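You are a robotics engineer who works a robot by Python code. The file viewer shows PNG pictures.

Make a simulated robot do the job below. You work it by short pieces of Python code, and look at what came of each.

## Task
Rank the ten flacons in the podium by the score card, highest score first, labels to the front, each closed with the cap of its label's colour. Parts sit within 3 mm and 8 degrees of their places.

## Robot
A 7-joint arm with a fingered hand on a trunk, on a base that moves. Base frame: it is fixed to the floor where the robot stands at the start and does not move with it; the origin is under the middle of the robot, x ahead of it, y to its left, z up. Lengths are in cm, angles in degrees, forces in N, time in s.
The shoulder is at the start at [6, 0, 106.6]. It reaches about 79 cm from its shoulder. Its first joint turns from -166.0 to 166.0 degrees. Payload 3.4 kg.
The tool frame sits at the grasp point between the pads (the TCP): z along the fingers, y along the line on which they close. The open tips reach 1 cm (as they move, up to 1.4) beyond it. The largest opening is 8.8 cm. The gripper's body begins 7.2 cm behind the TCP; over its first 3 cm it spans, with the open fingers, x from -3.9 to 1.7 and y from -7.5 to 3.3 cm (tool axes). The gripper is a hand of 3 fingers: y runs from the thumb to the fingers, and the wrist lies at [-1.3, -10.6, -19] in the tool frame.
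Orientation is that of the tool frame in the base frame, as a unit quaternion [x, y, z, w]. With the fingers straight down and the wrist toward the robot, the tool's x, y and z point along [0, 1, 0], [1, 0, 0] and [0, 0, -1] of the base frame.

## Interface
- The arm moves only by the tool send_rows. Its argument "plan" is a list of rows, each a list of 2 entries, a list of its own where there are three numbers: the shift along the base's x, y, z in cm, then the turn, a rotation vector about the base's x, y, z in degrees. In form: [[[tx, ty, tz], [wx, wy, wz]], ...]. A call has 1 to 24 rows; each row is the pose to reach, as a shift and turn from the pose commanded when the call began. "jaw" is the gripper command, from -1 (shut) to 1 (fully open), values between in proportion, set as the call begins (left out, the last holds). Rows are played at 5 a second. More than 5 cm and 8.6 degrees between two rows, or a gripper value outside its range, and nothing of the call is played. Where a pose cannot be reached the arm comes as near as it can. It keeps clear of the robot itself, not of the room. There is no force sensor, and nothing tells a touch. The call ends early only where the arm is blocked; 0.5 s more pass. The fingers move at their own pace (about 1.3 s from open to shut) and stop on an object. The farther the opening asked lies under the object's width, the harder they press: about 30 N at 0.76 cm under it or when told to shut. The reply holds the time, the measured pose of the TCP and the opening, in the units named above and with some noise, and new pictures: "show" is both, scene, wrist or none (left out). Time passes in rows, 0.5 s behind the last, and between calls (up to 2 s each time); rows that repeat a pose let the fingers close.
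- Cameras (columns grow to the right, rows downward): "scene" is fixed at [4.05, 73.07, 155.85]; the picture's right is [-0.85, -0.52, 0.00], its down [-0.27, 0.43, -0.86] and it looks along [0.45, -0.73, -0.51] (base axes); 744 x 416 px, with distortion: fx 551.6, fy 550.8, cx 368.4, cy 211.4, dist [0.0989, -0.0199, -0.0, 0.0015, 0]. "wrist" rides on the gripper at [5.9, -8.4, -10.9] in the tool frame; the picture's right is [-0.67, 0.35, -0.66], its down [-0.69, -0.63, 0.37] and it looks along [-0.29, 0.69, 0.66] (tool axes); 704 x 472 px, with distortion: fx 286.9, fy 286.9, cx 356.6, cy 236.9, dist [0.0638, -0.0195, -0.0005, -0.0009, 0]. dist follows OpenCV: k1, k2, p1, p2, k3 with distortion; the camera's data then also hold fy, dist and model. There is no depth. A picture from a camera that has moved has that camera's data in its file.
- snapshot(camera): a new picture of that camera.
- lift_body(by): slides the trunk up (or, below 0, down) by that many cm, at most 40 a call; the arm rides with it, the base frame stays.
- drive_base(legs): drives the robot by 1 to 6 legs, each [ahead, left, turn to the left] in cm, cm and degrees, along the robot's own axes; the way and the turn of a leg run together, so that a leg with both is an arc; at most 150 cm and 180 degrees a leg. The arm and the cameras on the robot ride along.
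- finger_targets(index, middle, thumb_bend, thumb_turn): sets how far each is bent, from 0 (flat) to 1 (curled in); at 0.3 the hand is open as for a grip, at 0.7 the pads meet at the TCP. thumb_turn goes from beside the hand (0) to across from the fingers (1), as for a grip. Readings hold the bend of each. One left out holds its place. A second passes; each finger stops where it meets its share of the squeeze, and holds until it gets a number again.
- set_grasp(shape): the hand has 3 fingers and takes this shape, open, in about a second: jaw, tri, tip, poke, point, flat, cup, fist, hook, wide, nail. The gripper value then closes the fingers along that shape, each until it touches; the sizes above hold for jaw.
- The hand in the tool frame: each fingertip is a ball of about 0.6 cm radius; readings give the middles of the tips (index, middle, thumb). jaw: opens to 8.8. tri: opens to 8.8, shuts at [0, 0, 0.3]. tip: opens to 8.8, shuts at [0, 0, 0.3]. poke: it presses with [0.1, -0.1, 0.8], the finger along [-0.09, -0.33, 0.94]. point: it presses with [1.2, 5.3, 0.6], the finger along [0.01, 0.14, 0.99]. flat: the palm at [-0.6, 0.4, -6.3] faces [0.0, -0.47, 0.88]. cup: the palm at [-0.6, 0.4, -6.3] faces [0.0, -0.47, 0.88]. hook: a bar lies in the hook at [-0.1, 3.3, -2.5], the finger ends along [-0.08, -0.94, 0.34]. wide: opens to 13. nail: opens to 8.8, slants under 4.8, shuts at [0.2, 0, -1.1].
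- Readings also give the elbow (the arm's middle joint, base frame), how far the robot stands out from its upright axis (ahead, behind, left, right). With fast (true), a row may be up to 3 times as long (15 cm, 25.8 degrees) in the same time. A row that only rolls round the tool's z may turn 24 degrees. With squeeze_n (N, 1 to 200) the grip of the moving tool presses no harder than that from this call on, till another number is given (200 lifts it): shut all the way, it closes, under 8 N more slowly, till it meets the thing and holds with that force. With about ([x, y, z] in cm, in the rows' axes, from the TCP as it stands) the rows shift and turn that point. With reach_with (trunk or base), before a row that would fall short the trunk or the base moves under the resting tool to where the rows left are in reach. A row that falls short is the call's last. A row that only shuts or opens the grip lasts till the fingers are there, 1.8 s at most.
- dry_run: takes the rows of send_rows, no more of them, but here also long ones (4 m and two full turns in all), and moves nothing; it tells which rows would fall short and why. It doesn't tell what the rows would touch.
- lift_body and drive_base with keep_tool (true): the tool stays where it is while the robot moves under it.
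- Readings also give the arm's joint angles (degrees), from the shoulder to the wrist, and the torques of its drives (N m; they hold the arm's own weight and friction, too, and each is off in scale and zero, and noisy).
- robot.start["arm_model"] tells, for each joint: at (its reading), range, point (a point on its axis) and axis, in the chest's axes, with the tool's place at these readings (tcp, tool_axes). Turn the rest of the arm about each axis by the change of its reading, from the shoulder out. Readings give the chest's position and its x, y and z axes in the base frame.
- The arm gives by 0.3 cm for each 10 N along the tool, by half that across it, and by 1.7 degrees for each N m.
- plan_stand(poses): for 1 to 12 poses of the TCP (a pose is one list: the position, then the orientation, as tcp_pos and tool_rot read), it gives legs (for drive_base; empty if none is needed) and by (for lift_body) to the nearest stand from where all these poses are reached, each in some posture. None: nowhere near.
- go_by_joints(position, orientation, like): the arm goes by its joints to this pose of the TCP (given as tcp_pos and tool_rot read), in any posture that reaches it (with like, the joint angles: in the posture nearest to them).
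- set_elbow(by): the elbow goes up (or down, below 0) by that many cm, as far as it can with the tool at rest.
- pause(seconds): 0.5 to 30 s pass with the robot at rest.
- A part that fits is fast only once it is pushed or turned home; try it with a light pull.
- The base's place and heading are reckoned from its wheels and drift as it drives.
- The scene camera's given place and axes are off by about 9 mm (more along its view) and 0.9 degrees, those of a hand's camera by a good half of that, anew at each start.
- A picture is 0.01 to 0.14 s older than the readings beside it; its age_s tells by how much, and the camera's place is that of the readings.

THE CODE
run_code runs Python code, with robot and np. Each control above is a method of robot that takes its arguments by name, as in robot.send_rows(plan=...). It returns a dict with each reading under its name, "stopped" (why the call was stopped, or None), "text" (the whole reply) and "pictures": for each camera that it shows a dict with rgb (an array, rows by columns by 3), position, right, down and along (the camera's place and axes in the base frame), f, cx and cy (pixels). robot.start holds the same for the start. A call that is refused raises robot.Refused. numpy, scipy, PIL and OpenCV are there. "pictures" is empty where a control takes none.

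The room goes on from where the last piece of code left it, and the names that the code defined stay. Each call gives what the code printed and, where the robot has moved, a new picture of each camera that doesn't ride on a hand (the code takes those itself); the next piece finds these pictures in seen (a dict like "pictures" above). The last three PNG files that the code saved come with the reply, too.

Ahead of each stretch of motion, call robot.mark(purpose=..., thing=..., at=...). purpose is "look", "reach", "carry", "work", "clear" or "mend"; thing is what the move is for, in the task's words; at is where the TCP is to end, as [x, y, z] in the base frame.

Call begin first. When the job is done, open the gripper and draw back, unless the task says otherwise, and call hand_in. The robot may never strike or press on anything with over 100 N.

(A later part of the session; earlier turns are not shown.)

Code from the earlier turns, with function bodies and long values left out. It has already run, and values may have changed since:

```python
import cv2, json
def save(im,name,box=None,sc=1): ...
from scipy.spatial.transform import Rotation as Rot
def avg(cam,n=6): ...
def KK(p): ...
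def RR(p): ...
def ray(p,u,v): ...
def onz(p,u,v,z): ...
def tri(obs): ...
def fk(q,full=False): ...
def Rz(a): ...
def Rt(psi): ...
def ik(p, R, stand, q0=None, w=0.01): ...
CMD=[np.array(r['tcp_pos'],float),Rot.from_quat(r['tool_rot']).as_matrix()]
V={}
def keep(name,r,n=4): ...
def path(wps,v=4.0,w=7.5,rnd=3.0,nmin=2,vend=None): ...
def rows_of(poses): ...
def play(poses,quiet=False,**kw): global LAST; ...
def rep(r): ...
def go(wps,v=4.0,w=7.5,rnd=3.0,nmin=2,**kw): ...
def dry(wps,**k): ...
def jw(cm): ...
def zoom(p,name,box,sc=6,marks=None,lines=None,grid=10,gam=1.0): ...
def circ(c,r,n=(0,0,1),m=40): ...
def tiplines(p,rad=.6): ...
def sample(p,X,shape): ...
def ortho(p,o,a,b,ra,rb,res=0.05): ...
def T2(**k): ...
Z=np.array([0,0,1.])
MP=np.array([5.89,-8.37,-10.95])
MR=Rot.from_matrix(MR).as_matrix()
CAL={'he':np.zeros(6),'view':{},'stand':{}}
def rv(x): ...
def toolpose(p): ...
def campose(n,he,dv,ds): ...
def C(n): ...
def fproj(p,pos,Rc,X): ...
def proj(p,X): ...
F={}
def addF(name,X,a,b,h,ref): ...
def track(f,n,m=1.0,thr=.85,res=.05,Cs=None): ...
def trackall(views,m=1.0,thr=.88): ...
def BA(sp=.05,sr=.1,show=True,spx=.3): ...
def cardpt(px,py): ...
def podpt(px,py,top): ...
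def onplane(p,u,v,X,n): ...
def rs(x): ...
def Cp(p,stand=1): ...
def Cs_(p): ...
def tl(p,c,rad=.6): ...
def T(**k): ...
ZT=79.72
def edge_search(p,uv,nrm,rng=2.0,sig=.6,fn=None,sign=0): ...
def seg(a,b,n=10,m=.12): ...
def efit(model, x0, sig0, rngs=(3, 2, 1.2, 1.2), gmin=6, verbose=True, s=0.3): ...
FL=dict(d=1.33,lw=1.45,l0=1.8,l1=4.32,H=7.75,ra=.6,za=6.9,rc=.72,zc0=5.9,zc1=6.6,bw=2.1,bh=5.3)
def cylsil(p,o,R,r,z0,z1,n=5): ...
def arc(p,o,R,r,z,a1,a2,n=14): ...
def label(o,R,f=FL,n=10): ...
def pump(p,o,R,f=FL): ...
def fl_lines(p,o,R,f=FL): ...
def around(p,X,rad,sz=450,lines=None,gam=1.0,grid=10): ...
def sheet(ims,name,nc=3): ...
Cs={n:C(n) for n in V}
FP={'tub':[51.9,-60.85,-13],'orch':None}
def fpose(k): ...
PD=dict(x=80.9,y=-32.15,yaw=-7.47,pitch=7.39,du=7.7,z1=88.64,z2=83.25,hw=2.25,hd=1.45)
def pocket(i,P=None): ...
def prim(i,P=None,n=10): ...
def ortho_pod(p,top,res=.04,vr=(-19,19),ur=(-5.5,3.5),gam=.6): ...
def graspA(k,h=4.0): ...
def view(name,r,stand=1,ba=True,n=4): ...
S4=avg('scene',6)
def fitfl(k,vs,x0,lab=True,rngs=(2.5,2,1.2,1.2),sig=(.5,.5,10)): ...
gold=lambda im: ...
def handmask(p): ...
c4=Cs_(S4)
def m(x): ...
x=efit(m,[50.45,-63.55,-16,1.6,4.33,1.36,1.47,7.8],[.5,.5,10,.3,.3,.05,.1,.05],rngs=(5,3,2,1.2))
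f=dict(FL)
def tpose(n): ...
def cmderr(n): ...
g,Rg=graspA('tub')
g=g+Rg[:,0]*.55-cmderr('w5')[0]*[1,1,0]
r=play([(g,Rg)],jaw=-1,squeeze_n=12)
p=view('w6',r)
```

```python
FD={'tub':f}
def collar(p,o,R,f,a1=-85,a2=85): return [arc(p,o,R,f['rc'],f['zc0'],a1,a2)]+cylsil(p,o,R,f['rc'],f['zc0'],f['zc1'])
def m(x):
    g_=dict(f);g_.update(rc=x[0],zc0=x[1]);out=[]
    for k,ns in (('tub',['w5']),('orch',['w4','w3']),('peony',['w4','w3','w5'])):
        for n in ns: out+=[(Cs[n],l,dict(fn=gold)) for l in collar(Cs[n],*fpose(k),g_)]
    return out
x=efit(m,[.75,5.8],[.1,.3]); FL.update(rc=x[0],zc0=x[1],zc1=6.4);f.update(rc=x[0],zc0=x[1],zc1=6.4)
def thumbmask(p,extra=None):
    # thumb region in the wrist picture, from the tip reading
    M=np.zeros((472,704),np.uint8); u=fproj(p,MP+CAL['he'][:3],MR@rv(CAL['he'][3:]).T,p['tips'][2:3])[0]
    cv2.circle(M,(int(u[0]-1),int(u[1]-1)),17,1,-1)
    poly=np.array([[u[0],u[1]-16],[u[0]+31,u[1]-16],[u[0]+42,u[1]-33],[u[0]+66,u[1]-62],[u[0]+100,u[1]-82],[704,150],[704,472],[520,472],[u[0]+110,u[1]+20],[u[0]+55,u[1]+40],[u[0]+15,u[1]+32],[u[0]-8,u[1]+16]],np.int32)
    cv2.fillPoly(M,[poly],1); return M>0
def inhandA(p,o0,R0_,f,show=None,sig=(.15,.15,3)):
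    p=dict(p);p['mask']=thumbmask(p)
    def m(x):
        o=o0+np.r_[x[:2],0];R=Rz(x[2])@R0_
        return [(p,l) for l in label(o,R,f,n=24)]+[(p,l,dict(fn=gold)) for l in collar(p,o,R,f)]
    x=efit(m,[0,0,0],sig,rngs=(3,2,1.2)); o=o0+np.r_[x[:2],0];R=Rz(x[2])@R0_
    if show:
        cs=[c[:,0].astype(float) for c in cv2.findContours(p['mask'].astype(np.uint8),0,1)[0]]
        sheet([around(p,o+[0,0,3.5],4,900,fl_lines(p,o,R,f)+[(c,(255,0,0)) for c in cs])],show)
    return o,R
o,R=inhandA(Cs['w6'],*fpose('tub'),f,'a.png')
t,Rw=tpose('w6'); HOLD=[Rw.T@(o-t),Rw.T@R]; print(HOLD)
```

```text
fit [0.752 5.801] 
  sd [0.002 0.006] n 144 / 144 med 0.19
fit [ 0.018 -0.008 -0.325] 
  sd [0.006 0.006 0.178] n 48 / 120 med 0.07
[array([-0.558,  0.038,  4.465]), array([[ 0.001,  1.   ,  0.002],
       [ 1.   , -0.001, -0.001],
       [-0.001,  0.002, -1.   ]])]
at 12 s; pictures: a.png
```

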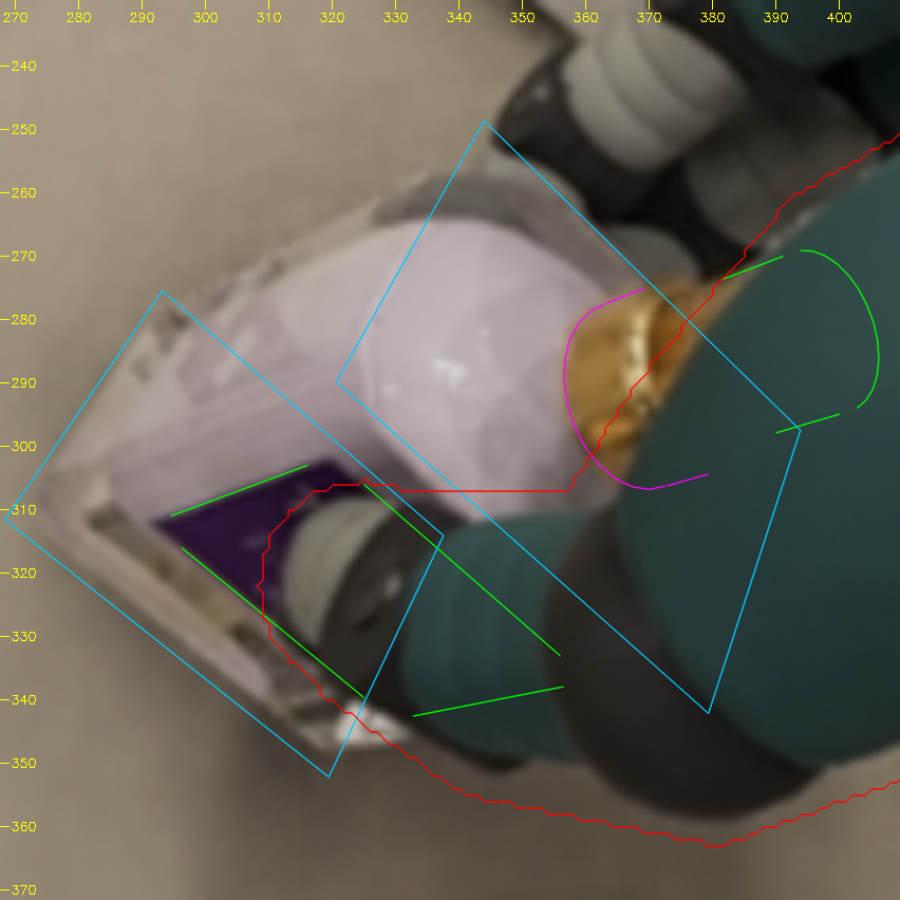

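```python
o1,R1=pocket(1)
robot.mark(purpose='carry',thing='Tuberose flacon to pocket 1',at=[round(o1[0],1),round(o1[1],1),92.0])
r=go([(CMD[0]+[0,0,7],None),([51.5,-58,95.5],Rt(-12)),([57,-36,97],Rt(-7.5))],v=3.5)
p=view('w7',r); print(cmderr('w7'))
save(p['rgb'],'a.png',None,2)
r=robot.drive_base(legs=[[10.1,-2.4,0]]); print(r['text'])
CMD[0]=np.array(r['tcp_pos'],float);CMD[1]=Rot.from_quat(r['tool_rot']).as_matrix()
STAND=2
p=view('w8',r,stand=2); print(cmderr('w8'))
save(p['rgb'],'b.png',None,2)
```

```text
t 15.3 tcp [56.73, -36.09, 97.26] err [-0.27 -0.09  0.26] rerr [-0.076  0.086 -0.042] w 2.14 q [-93.9, 22.5, -97.2, 129.7, 56.6, 24.0, -43.3] 
   tips [[0.46, 1.45, 0.33], [-0.98, 1.59, 0.33], [-0.06, -1.91, 0.21]] tq [0.43, -2.49, -1.95, -4.63, 0.22, -0.45, -0.01] chestz 106.7
he [ 0.203 -0.156 -0.793  0.424 -0.351  0.412] +- [0.094 0.128 0.157 0.093 0.111 0.11 ] stand {0: array([-0.2  , -0.141,  0.242])} cost 21.18046400672042
tips [[2.7, -0.8], [-0.7, -1.5], [-1.2, 0.1], [1.0, -0.6], [0.1, 1.6], [3.0, 0.8]]
w7 13 [ 0.018 -0.056 -0.028 -0.067  0.02  -0.059]
(array([-0.277, -0.076,  0.281]), array([-0.011,  0.21 , -0.128]))
time_s: 16.8
tcp_pos: [66.71, -39.69, 97.19]
tool_rot: [0.752, 0.659, -0.001, 0.0]
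width: 2.14
shape: jaw
bend: [0.61, 0.61, 0.58, 1.0]
fingertips: [[0.46, 1.45, 0.33], [-0.98, 1.59, 0.33], [-0.06, -1.91, 0.21]]
joint angles: [-93.8, 22.3, -97.0, 129.7, 56.6, 23.9, -43.4]
joint torques: [0.2, -2.17, -2.21, -4.72, 0.17, -0.34, 0.03]
elbow: [30.8, -28.53, 130.99]
trunk travel left (down, up): [-54.0, 5.0]
robot x, y, heading: [20.91, -37.13, -7.4]
stands out: [50.6, 27.2, 26.4, 27.7]
chest position: [20.97, -37.12, 106.49]
chest axes: [[0.9915, -0.1302, 0.0002], [0.1302, 0.9915, -0.0007], [-0.0001, 0.0007, 1.0]]
he [ 0.204 -0.188 -0.817  0.381 -0.277  0.421] +- [0.093 0.126 0.156 0.084 0.098 0.108] stand {0: array([-0.197, -0.149,  0.242]), 2: array([-0.128, -0.094,  0.03 ])} cost 23.42797469189378
tips [[2.6, -0.7], [-0.7, -1.4], [-1.2, 0.1], [1.0, -0.6], [0.4, 1.4], [3.3, 0.4]]
w8 14 [-0.    -0.    -0.034  0.067 -0.013  0.001]
(array([-0.078, -0.188,  0.023]), array([0.155, 0.067, 0.009]))
at 17 s; pictures: scene, a.png, b.png
```

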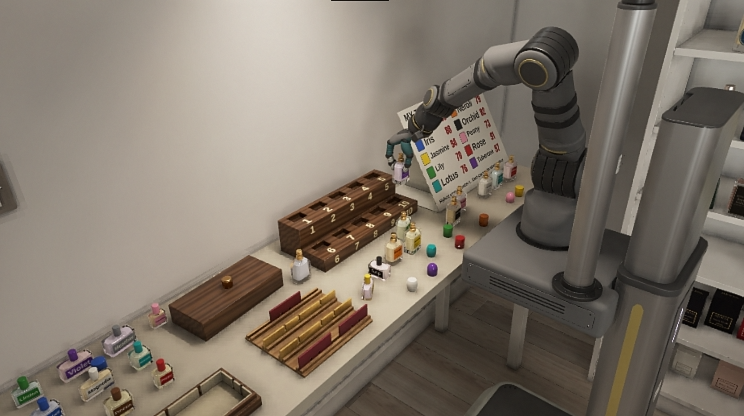

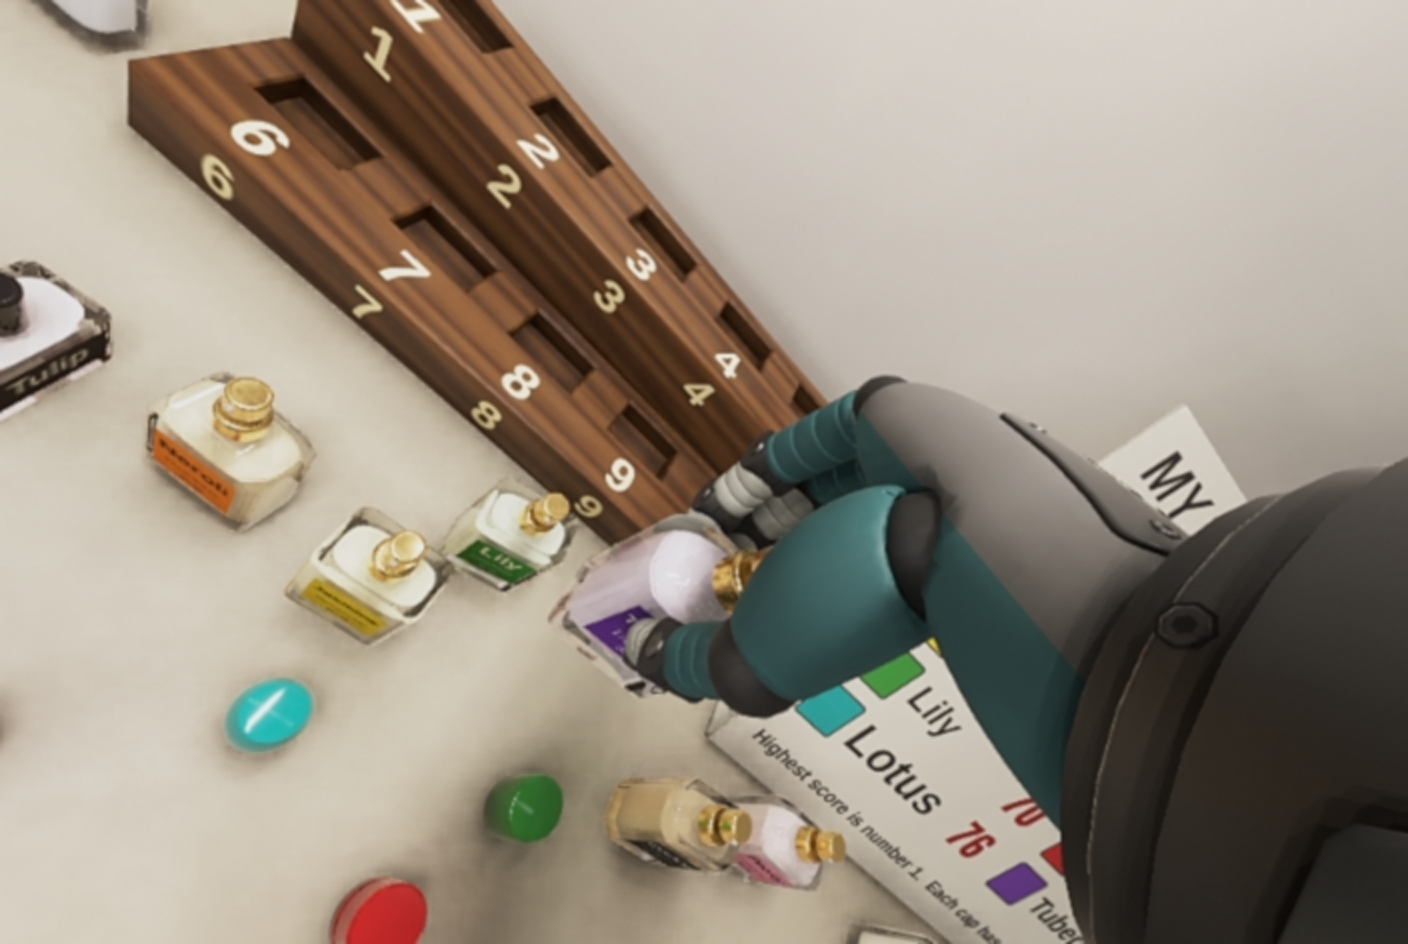

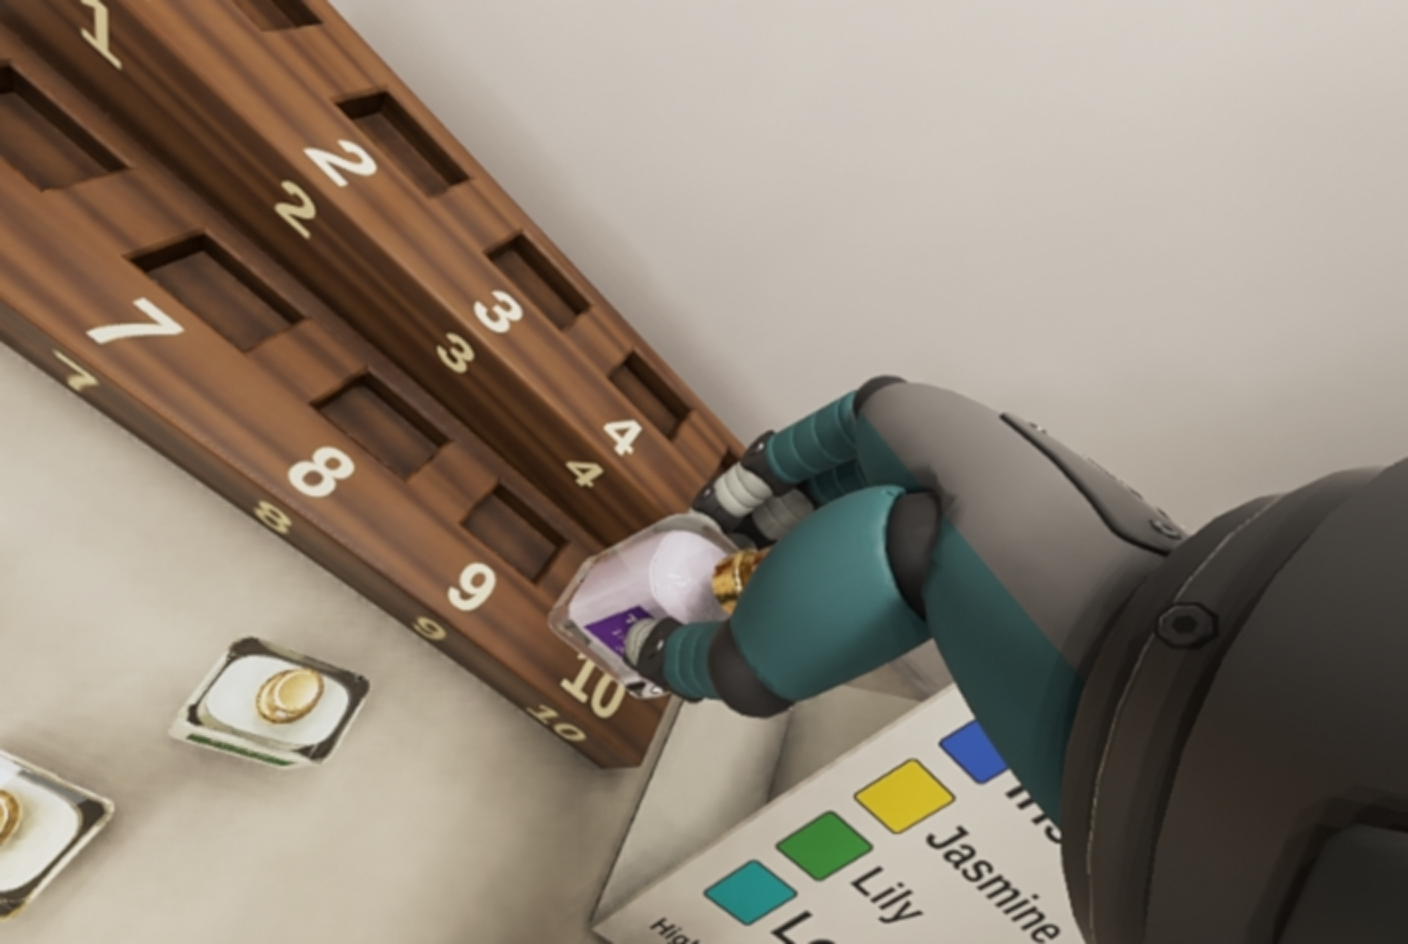

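```python
Rp=Rz(-7.5);U=Rp[:,0];Vv=Rp[:,1]
for k,ref in {'t1':'w7','t2':'w8','t3':'w8','t4':'w8','t6':'w7','t7':'w8','t8':'w8','t9':'w8','f2':'w8','f3':'w8','f4':'w8','f1':'w7','f6':'w7'}.items():
    f_=F[k]; f_['a']=-Vv; f_['b']=-U if k[0]=='t' else -Z
    if k=='t1': continue
    if ref in f_['obs']: f_['ref']=ref; f_['h']=1.4
    else: print('no',k)
trackall(list(V),.6); BA()
Cs.update({k:C(k) for k in V})
for k,f_ in F.items():
    if k[0]!='c':print(k,f_['X'],list(f_['obs']))
PD['z1']=np.mean([F['t%d'%i]['X'][2] for i in range(1,6)]);PD['z2']=np.mean([F['t%d'%i]['X'][2] for i in range(6,11)])
sheet([ortho_pod(Cs[n],t,.025) for n in ('w7','w8') for t in (1,0)],'a.png',1)
t,Rw=tpose('w8');o,R=inhandA(Cs['w8'],t+Rw@HOLD[0],Rw@HOLD[1],f,'b.png')
```

```text
no t2
no t7
he [ 0.208 -0.199 -0.827  0.378 -0.273  0.416] +- [0.093 0.126 0.156 0.084 0.097 0.108] stand {0: array([-0.173, -0.143,  0.229]), 2: array([-0.135, -0.098,  0.035])} cost 23.211891659140264
s 39 med 0.07 [ 0.044  0.944  0.306 -0.689 -1.438  0.214] []
w0 22 med 0.05 [-0.    -0.    -0.009  0.022  0.049  0.001] []
w1 23 med 0.05 [-0.016 -0.031 -0.012  0.036  0.052 -0.123] []
w2 25 med 0.07 [-0.053 -0.017  0.005  0.069  0.01  -0.031] []
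w3 23 med 0.06 [-0.003 -0.009  0.001 -0.006  0.075  0.131] []
w4 11 med 0.09 [ 0.061  0.088 -0.008 -0.    -0.025 -0.032] []
w5 10 med 0.08 [ 0.005 -0.022  0.04  -0.137 -0.023  0.106] []
w6 7 med 0.07 [-0.021  0.052  0.028  0.003 -0.054 -0.012] []
w7 13 med 0.05 [ 0.028 -0.062 -0.012 -0.081  0.001 -0.072] []
w8 14 med 0.07 [-0.    -0.    -0.035  0.065 -0.014  0.001] []
tips [[2.6, -0.6], [-0.7, -1.4], [-1.2, 0.1], [1.0, -0.6], [0.4, 1.3], [3.4, 0.2]]
t1 [ 79.627 -16.81   88.679] ['w0', 's']
t2 [ 78.69  -24.18   88.695] ['w0', 's']
t3 [ 77.719 -31.564  88.676] ['w2', 's', 'w7', 'w8']
t4 [ 76.801 -38.918  88.72 ] ['w2', 'w0', 's', 'w7', 'w8']
t5 [ 75.788 -46.226  88.734] ['w2', 'w0', 'w3', 's']
t6 [ 71.771 -15.731  83.265] ['w0', 's', 'w7']
t7 [ 70.91  -23.129  83.271] ['w0', 's', 'w7']
t8 [ 69.919 -30.449  83.264] ['s', 'w7', 'w8', 'w2']
t9 [ 69.086 -37.837  83.306] ['w2', 'w3', 's', 'w7', 'w8']
t10 [ 68.144 -45.225  83.335] ['w2', 'w0', 'w1', 'w3', 's']
f10 [ 66.269 -45.026  81.472] ['w2', 'w0', 'w1', 'w3', 'w4', 'w8']
f9 [ 67.249 -37.742  81.532] ['w2', 'w3', 's', 'w7', 'w8']
f6 [ 70.134 -15.633  81.39 ] ['w0', 's', 'w7']
f5 [ 74.052 -46.049  86.841] ['w2', 'w0', 'w1', 'w3', 's']
f4 [ 74.982 -38.801  86.83 ] ['w2', 'w0', 's', 'w7', 'w8']
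f3 [ 75.975 -31.436  86.843] ['w2', 'w0', 's', 'w7', 'w8']
f2 [ 76.953 -23.983  86.88 ] ['w0', 's', 'w7', 'w8']
f1 [ 77.903 -16.644  86.838] ['w0', 's', 'w7']
fit [-0.096  0.022 -0.324] 
  sd [0.005 0.006 0.19 ] n 50 / 120 med 0.08
at 17 s; pictures: a.png, b.png
```

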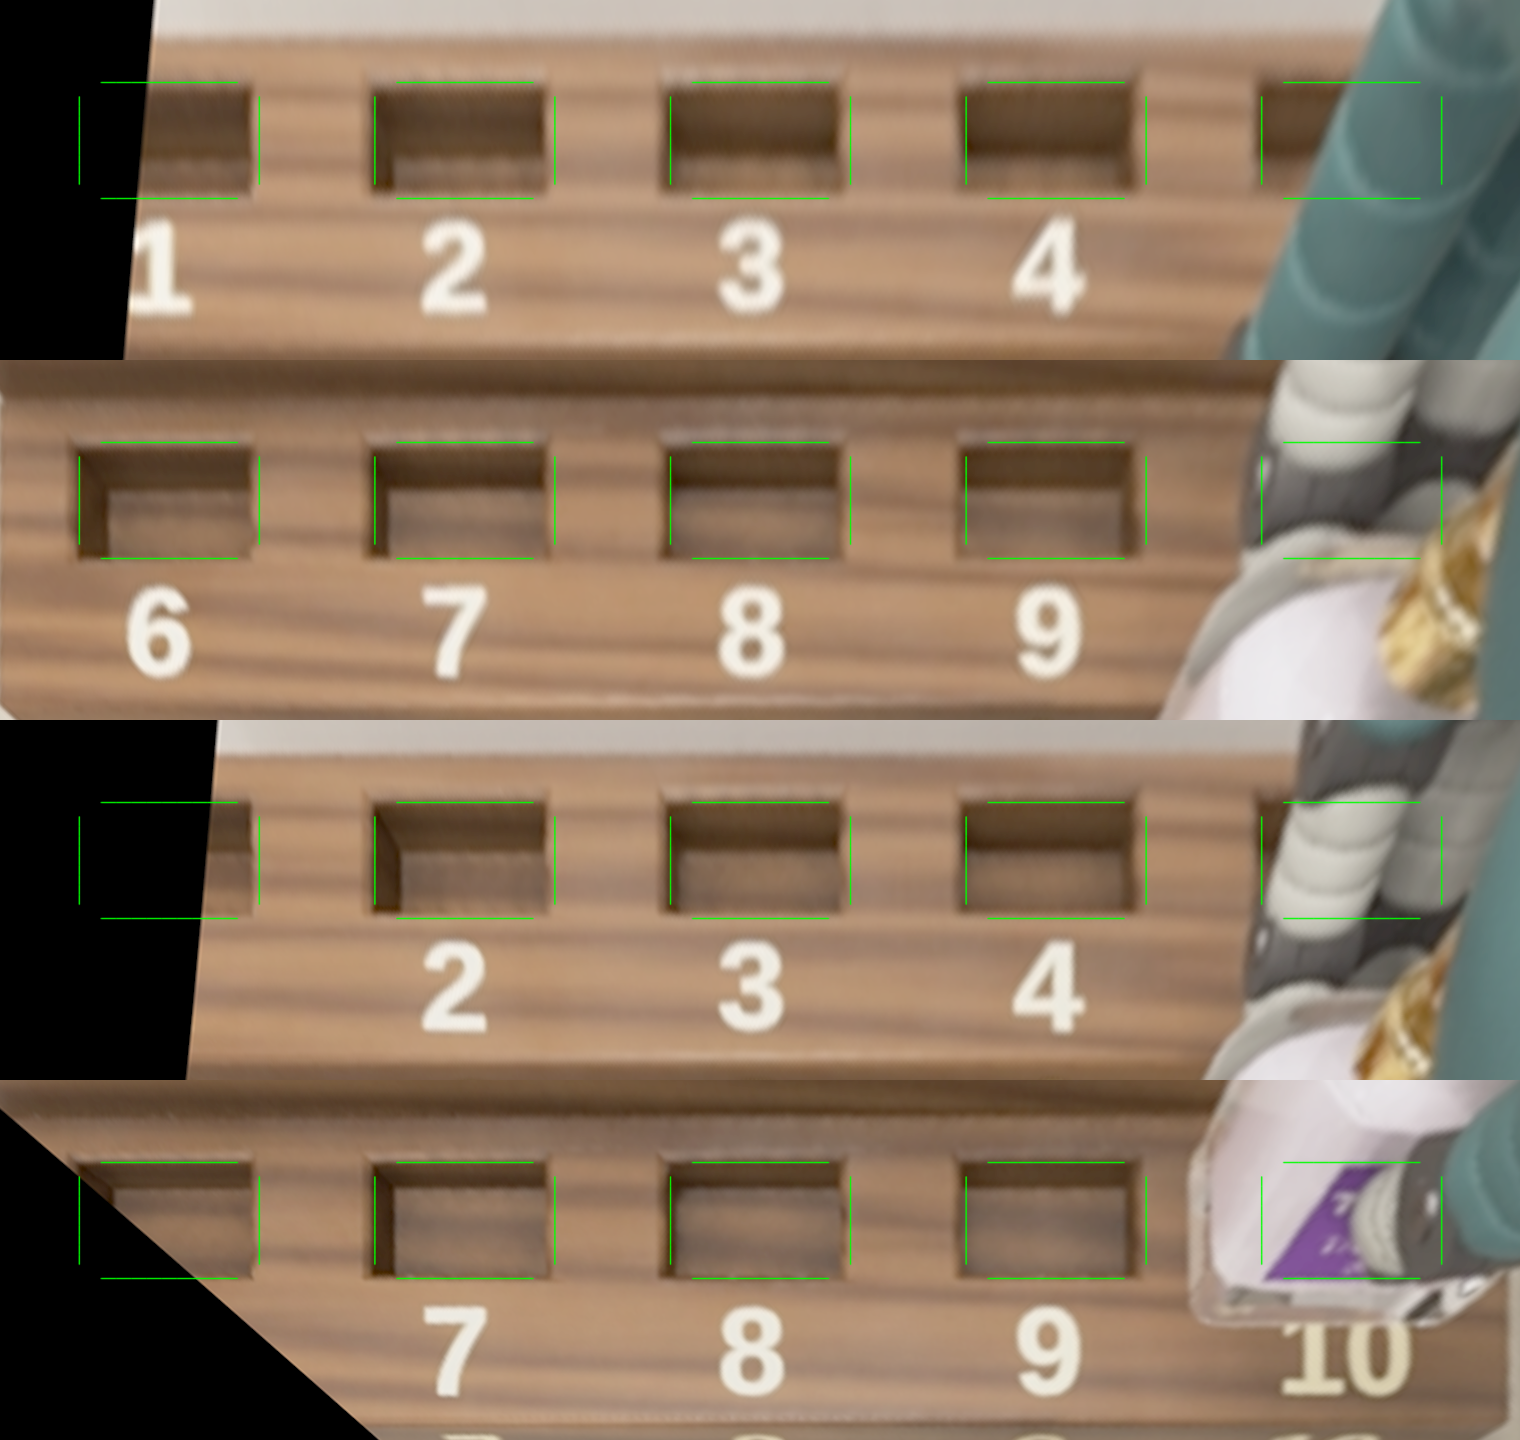

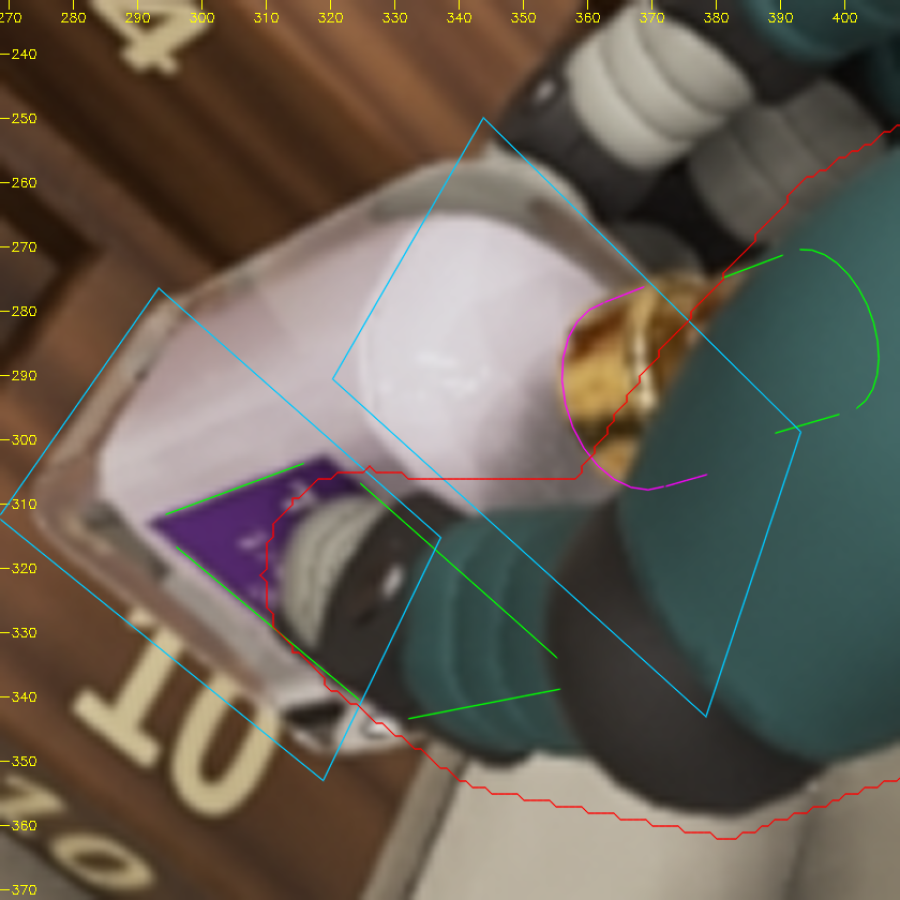

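```python
HOLD=[Rw.T@(o-t),Rw.T@R]; print(HOLD)
PD.update(x=81.03,y=-31.98,du=7.8,hw=2.15,hd=1.38,ch=.2,dep=1.2)
def pedges(p,i,P):
    o,R=pocket(i,P); c=R.T@(p['position']-o); hw,hd,ch,dep=P['hw'],P['hd'],P['ch'],P['dep']; out=[]
    out.append(seg([hd,hw,-ch],[hd,-hw,-ch],10,.2)); out.append(seg([hd,hw,-dep],[hd,-hw,-dep],10,.3))
    if c[2]>-c[0]-hd+2: out.append(seg([-hd,hw,-ch],[-hd,-hw,-ch],10,.2))
    elif c[2]<-c[0]-hd-2: out.append(seg([-hd-ch,hw,0],[-hd-ch,-hw,0],10,.2))
    for s in (1,-1):
        if abs(c[1])<c[2]: out.append(seg([-hd,s*hw,-ch],[hd,s*hw,-ch],8,.2))
        if (s*c[1]-hw)/c[2]<-.45: out.append(seg([-hd*.2,s*hw,-dep],[hd,s*hw,-dep],6,.2))
    return [l@R.T+o for l in out]
ks=['x','y','yaw','pitch','du','hw','hd','ch','dep']
PV=[('w7',[2,3,4,6,7,8,9]),('w8',[2,3,4,7,8,9]),('w3',[5,9,10])]
def fitpod():
    def m(x):
        P=dict(PD);P.update(zip(ks,x)); return [(Cs[n],l,dict(gmin=3)) for n,ii in PV for i in ii for l in pedges(Cs[n],i,P)]
    x=efit(m,[PD[k] for k in ks],[.3,.3,.5,.05,.2,.1,.1,.05,.3],rngs=(1.5,1.2,1,1)); PD.update(zip(ks,x))
fitpod();print(PD)
zoom(Cs['w8'],'a.png',(50,30,360,300),4.5,lines=[proj(Cs['w8'],l) for i in (2,3,4,7,8,9) for l in pedges(Cs['w8'],i,PD)],gam=.6,grid=50)
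```

```text
[array([-0.548, -0.06 ,  4.465]), array([[-0.005,  1.   ,  0.002],
       [ 1.   ,  0.005, -0.001],
       [-0.001,  0.002, -1.   ]])]
fit [ 81.177 -31.972  -7.373   7.394   7.83    2.239   1.47    0.176   1.414] 
  sd [0.01  0.003 0.016 0.002 0.006 0.003 0.003 0.007 0.008] n 701 / 748 med 0.16
{'x': np.float64(81.17703969434585), 'y': np.float64(-31.972364609263867), 'yaw': np.float64(-7.3727095416850545), 'pitch': np.float64(7.393974213511378), 'du': np.float64(7.830364353682987), 'z1': np.float64(88.70083504551671), 'z2': np.float64(83.2882695610345), 'hw': np.float64(2.238518992035964), 'hd': np.float64(1.4701773172330372), 'ch': np.float64(0.17635690377893787), 'dep': np.float64(1.414249986036232)}
at 17 s; pictures: a.png
```

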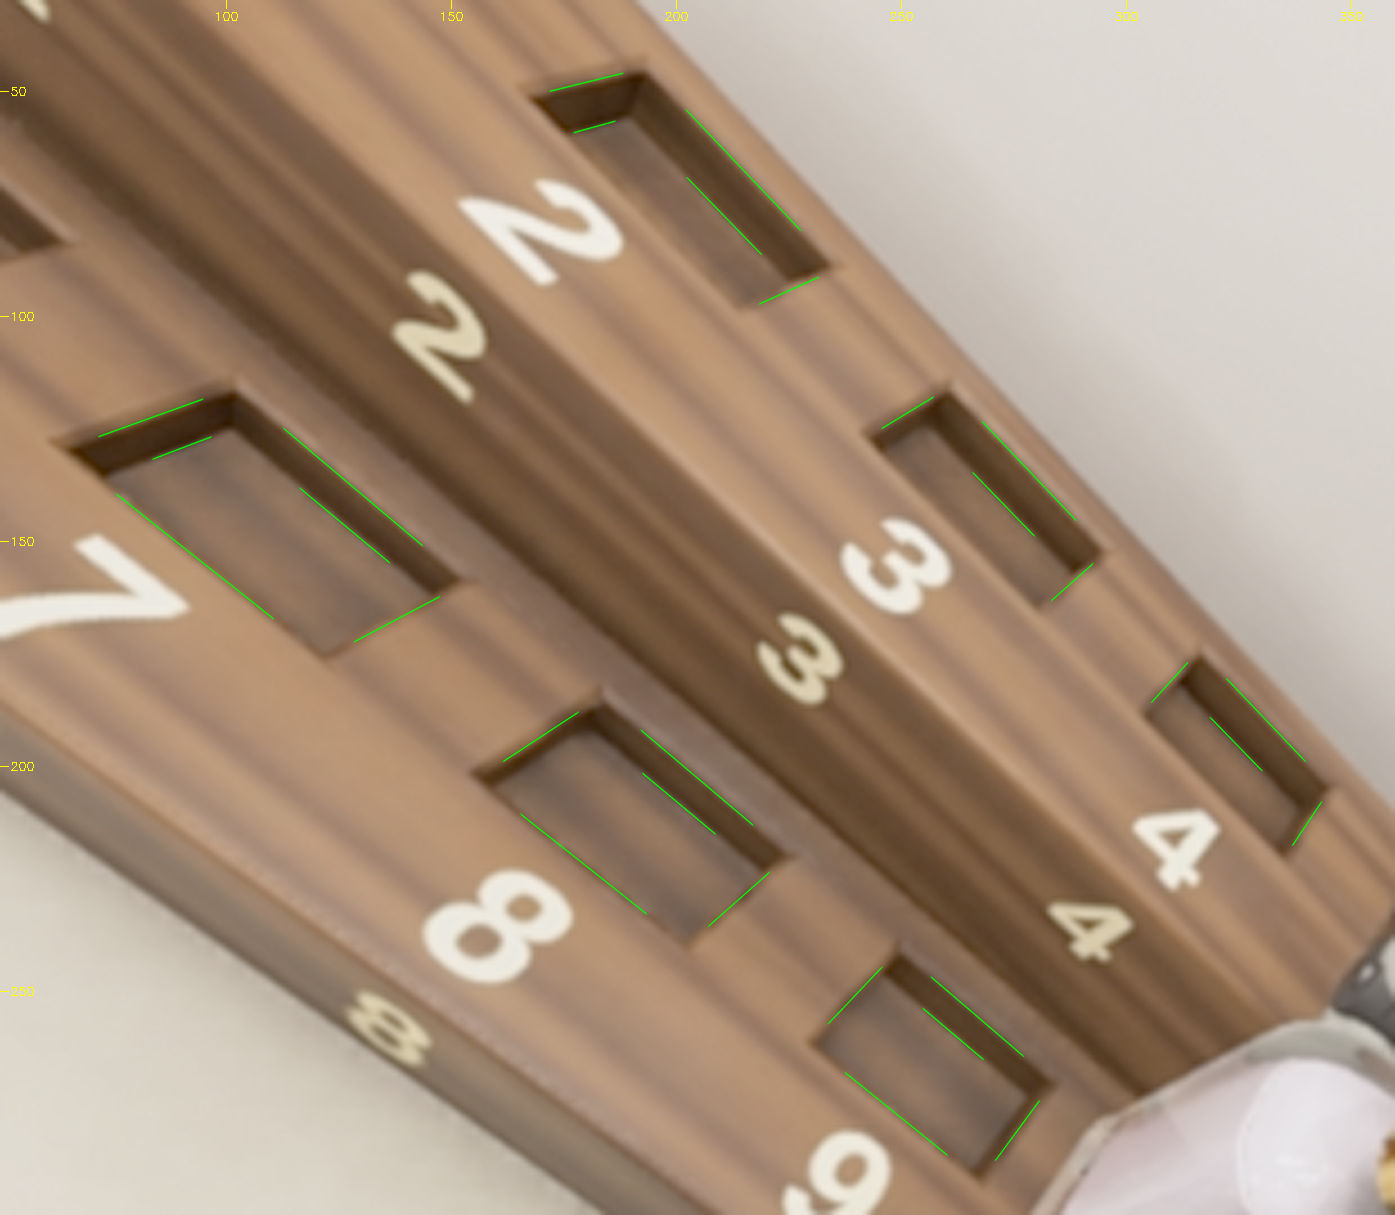

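```python
cs=Cs['s']
zoom(cs,'a.png',(180,200,320,300),9,gam=1.3)
o3,Rp=pocket(3)
for u in [(260,247),(0,391),(140,313),(405,170)]:
    X=onz(cs,*u,ZT); print(X,(X-o3)@Rp)
for u in [(563.3,176.8),(480,247),(398,319)]:
    X=onz(cs,*u,ZT); print(X,(X-o3)@Rp)
ls=[proj(cs,np.array([o3*[1,1,0]+[0,0,ZT]+Rp@[u,v,0] for v in np.linspace(-60,80,30)])) for u in (6,8,10)]
zoom(cs,'b.png',(100,160,420,360),4,gam=1.3,lines=ls,grid=50)
```

```text
[ 91.641 -12.013  79.72 ] [ 7.816 21.137 -8.981]
[99.404 46.679 79.72 ] [ 7.984 80.34  -8.981]
[96.112 20.543 79.72 ] [ 8.073 53.998 -8.981]
[ 82.    -71.768  79.72 ] [  5.923 -39.361  -8.981]
[ 36.774 -91.644  79.72 ] [-36.379 -64.876  -8.981]
[ 43.468 -40.476  79.72 ] [-36.306 -13.272  -8.981]
[47.662 -5.595 79.72 ] [-36.623  21.859  -8.981]
at 17 s; pictures: a.png, b.png
```

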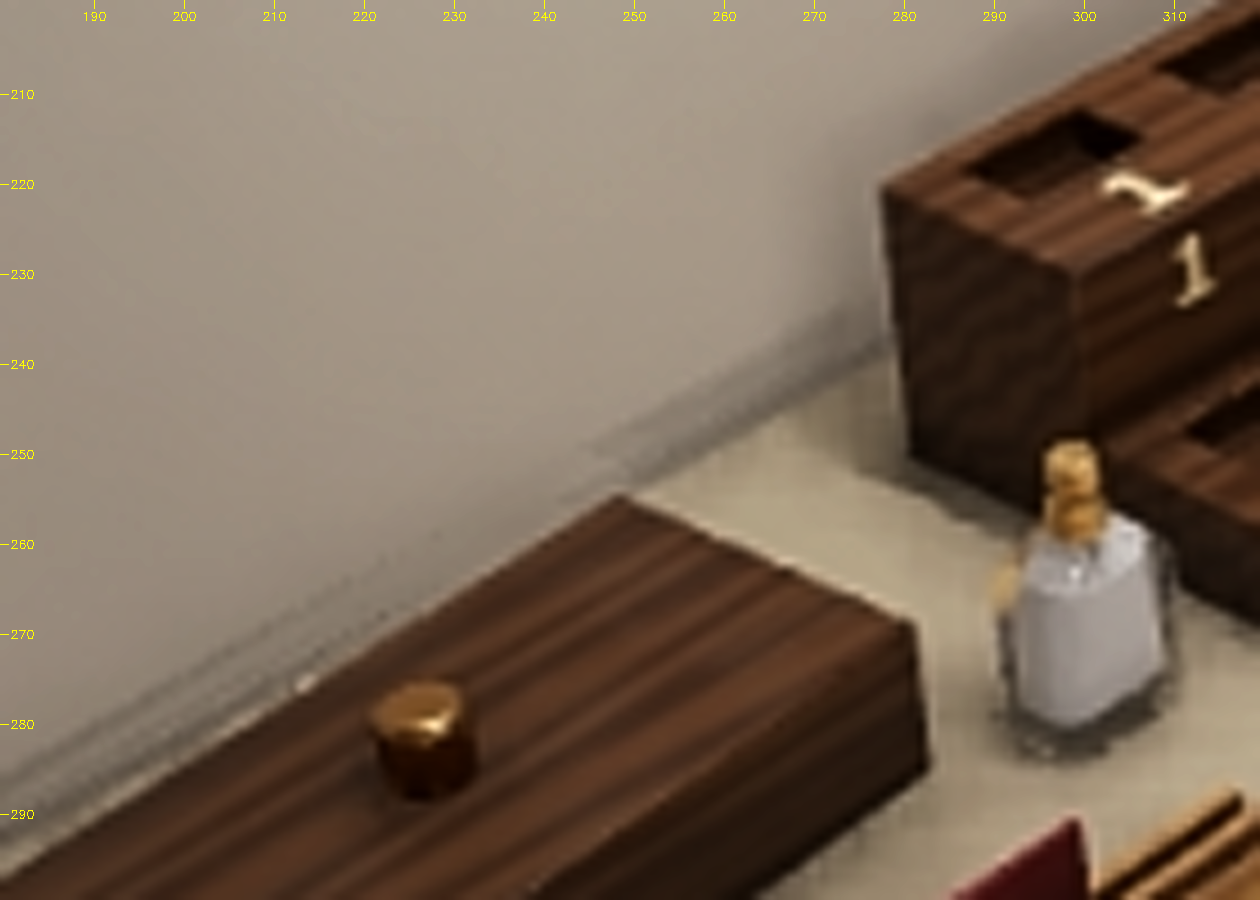

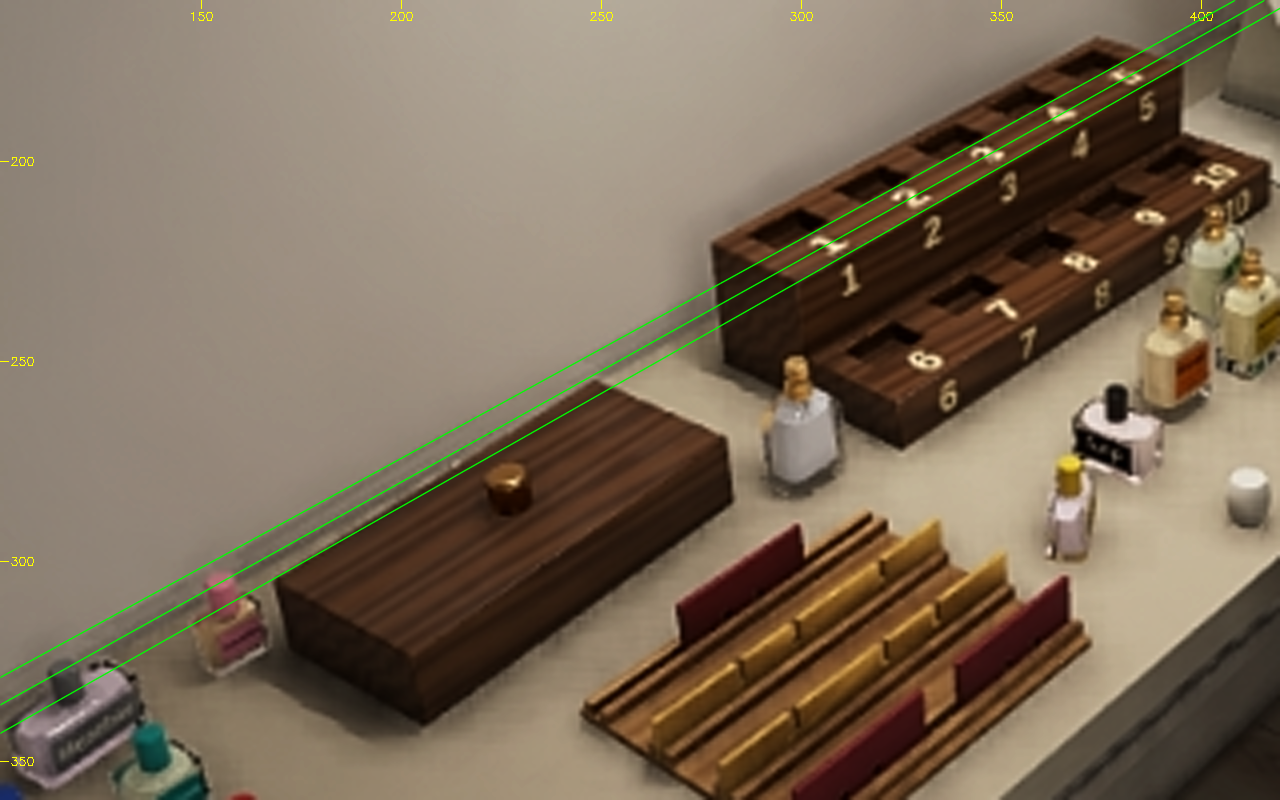

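```python
def tool_for(o,R,H=None):
    H=H or HOLD; Rw=R@H[1].T; return o-Rw@H[0],Rw
CMD[0]=CMD[0]+[-.05,-.1,-.1]
o1,R1=pocket(1)
t1,Rw1=tool_for(o1+[0,0,.9],R1)
r=go([(t1+[-2,-2.5,2.5],Rw1),(t1+[0,0,1.2],Rw1),(t1,Rw1)],rnd=2)
addF('t1b',F['t1']['X'],-Vv,-U,1.4,'w0');del F['t1b']
p=view('w9',r,stand=2); print(cmderr('w9'))
save(p['rgb'],'a.png',None,2)
t,Rw=tpose('w9');o,R=inhandA(p,t+Rw@HOLD[0],Rw@HOLD[1],f)
def yawof(R): return np.degrees(np.arctan2(R[1,0],R[0,0]))
print('offset in pocket frame',(o-o1)@R1,np.degrees(Rot.from_matrix(R@R1.T).as_rotvec()))
sheet([around(p,o+[0,0,2],6,1000,fl_lines(p,o,R,f)+[proj(p,l) for i in (1,2,6) for l in pedges(p,i,PD)],gam=.7)],'b.png')
```

```text
t 19.8 tcp [83.29, -16.64, 94.17] err [0.085 0.138 0.103] rerr [-0.094 -0.036  0.046] w 2.13 q [-68.1, 65.9, -70.3, 69.8, 56.7, 44.6, 6.1] 
   tips [[0.46, 1.45, 0.33], [-0.98, 1.59, 0.33], [-0.12, -1.81, 0.2]] tq [-0.31, -12.86, -5.49, -2.81, -0.03, -0.49, 0.0] chestz 106.69
few features 0
(array([-0.016, -0.038,  0.231]), array([ 0.094, -0.19 ,  0.096]))
fit [ 0.024 -0.117  0.148] 
  sd [0.004 0.006 0.164] n 54 / 120 med 0.07
offset in pocket frame [ 0.043 -0.143  1.129] [ 0.095 -0.19   0.243]
at 20 s; pictures: scene, a.png, b.png
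```

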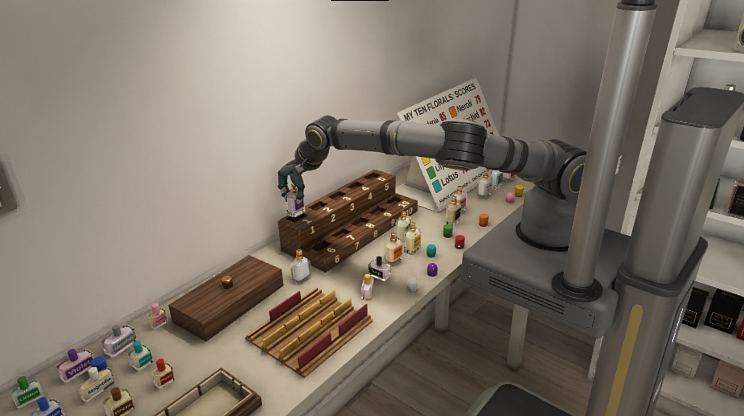

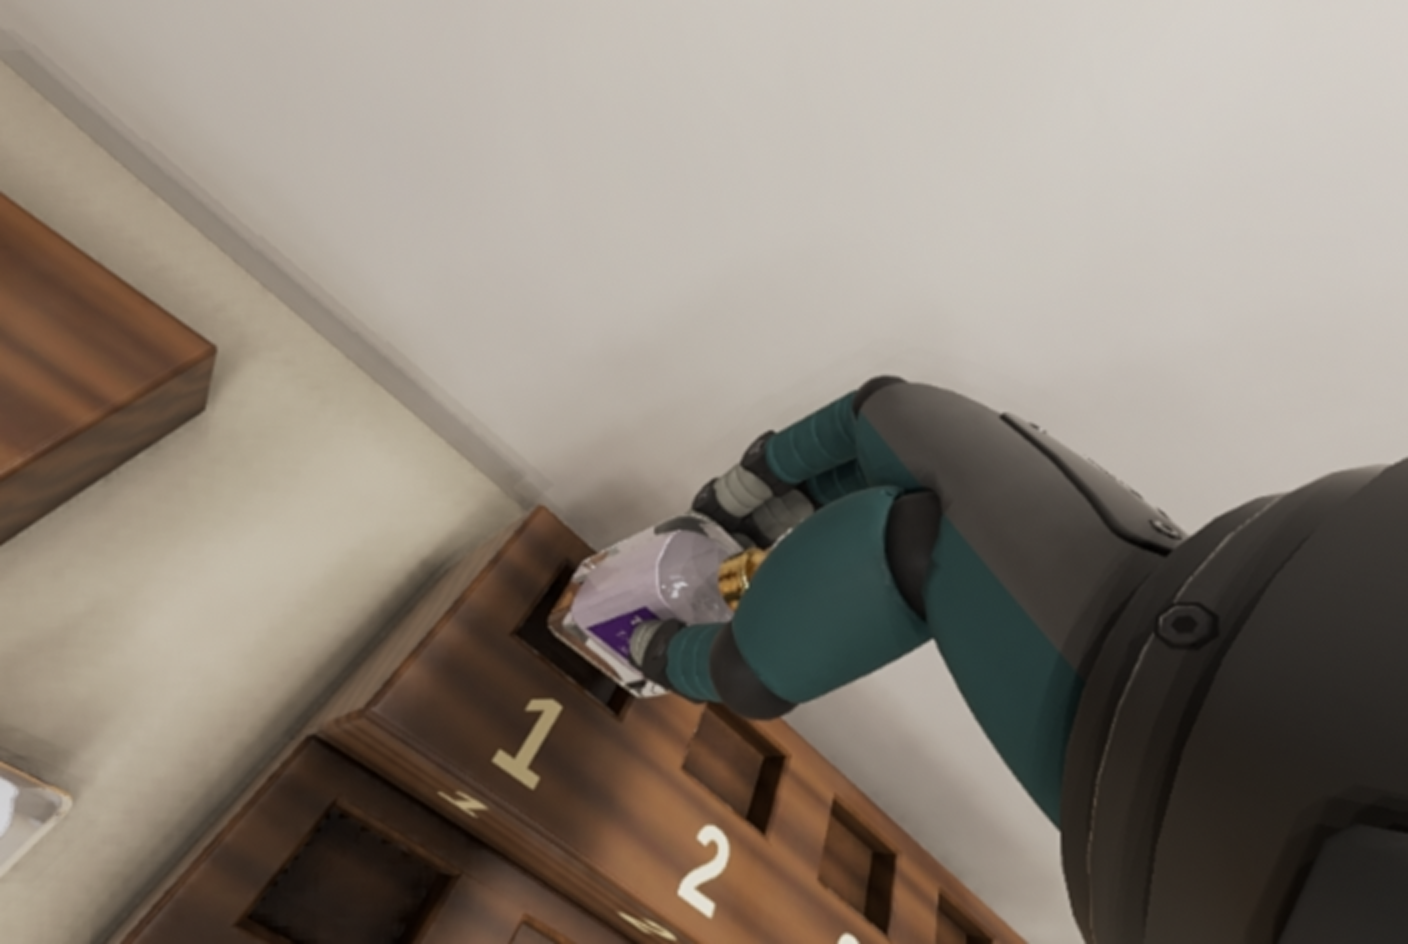

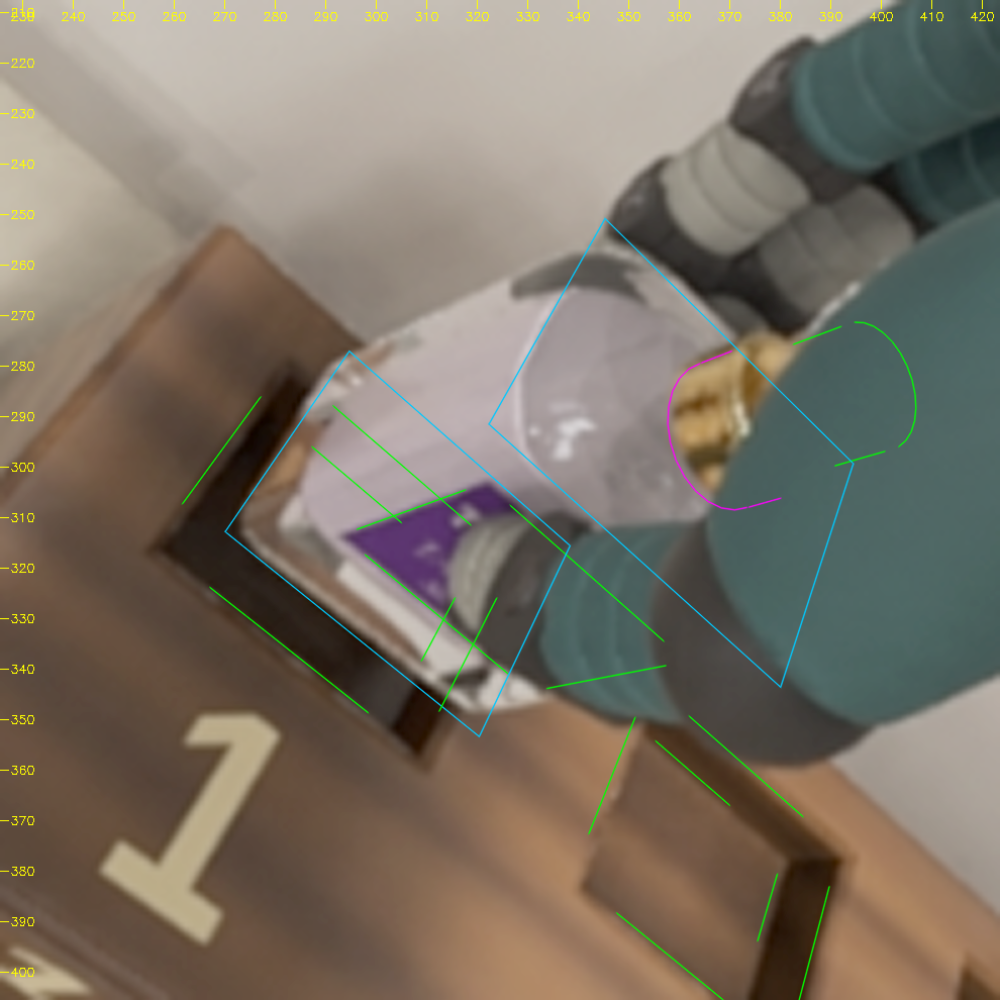

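```python
HOLD=[Rw.T@(o-t),Rw.T@R]
def correct(n,o,R,og,Rg_):
    # commanded tool pose that brings the held thing from (o,R) to (og,Rg_)
    t,Rw=tpose(n); D=Rg_@R.T; c,Rc=V[n]['cmd']; return c+(og+D@(t-o)-t),D@Rc
tg,Rg=correct('w9',o,R,o1-[0,0,PD['dep']],Rz(yawof(R1)-yawof(R))@R)
r=go([(tg+[0,0,2.0],Rg),(tg,Rg)],v=.8,rnd=.3)
p=view('w10',r,stand=2); print(cmderr('w10'))
t,Rw=tpose('w10');o,R=inhandA(p,t+Rw@HOLD[0],Rw@HOLD[1],f)
print('offset in pocket frame',(o-o1)@R1,np.degrees(Rot.from_matrix(R@R1.T).as_rotvec()))
sheet([around(p,o+[0,0,2],6,1000,fl_lines(p,o,R,f)+[proj(p,l) for i in (1,2,6) for l in pedges(p,i,PD)],gam=.7)],'b.png')
```

```text
t 21.1 tcp [83.19, -16.7, 91.7] err [ 0.006 -0.07   0.177] rerr [-0.105 -0.197  0.289] w 2.13 q [-68.1, 67.4, -68.1, 71.3, 57.6, 41.3, 5.7] 
   tips [[0.46, 1.45, 0.33], [-0.95, 1.56, 0.36], [-0.08, -1.81, 0.25]] tq [-0.11, -11.72, -4.68, -2.34, -0.04, -0.47, 0.02] chestz 106.69
few features 1
(array([-0.031, -0.237,  0.22 ]), array([-0.039, -0.184,  0.292]))
fit [ 0.008  0.037 -0.128] 
  sd [0.005 0.006 0.189] n 51 / 120 med 0.12
offset in pocket frame [ 0.017 -0.173 -1.424] [-0.039 -0.184  0.068]
at 21 s; pictures: scene, b.png
```

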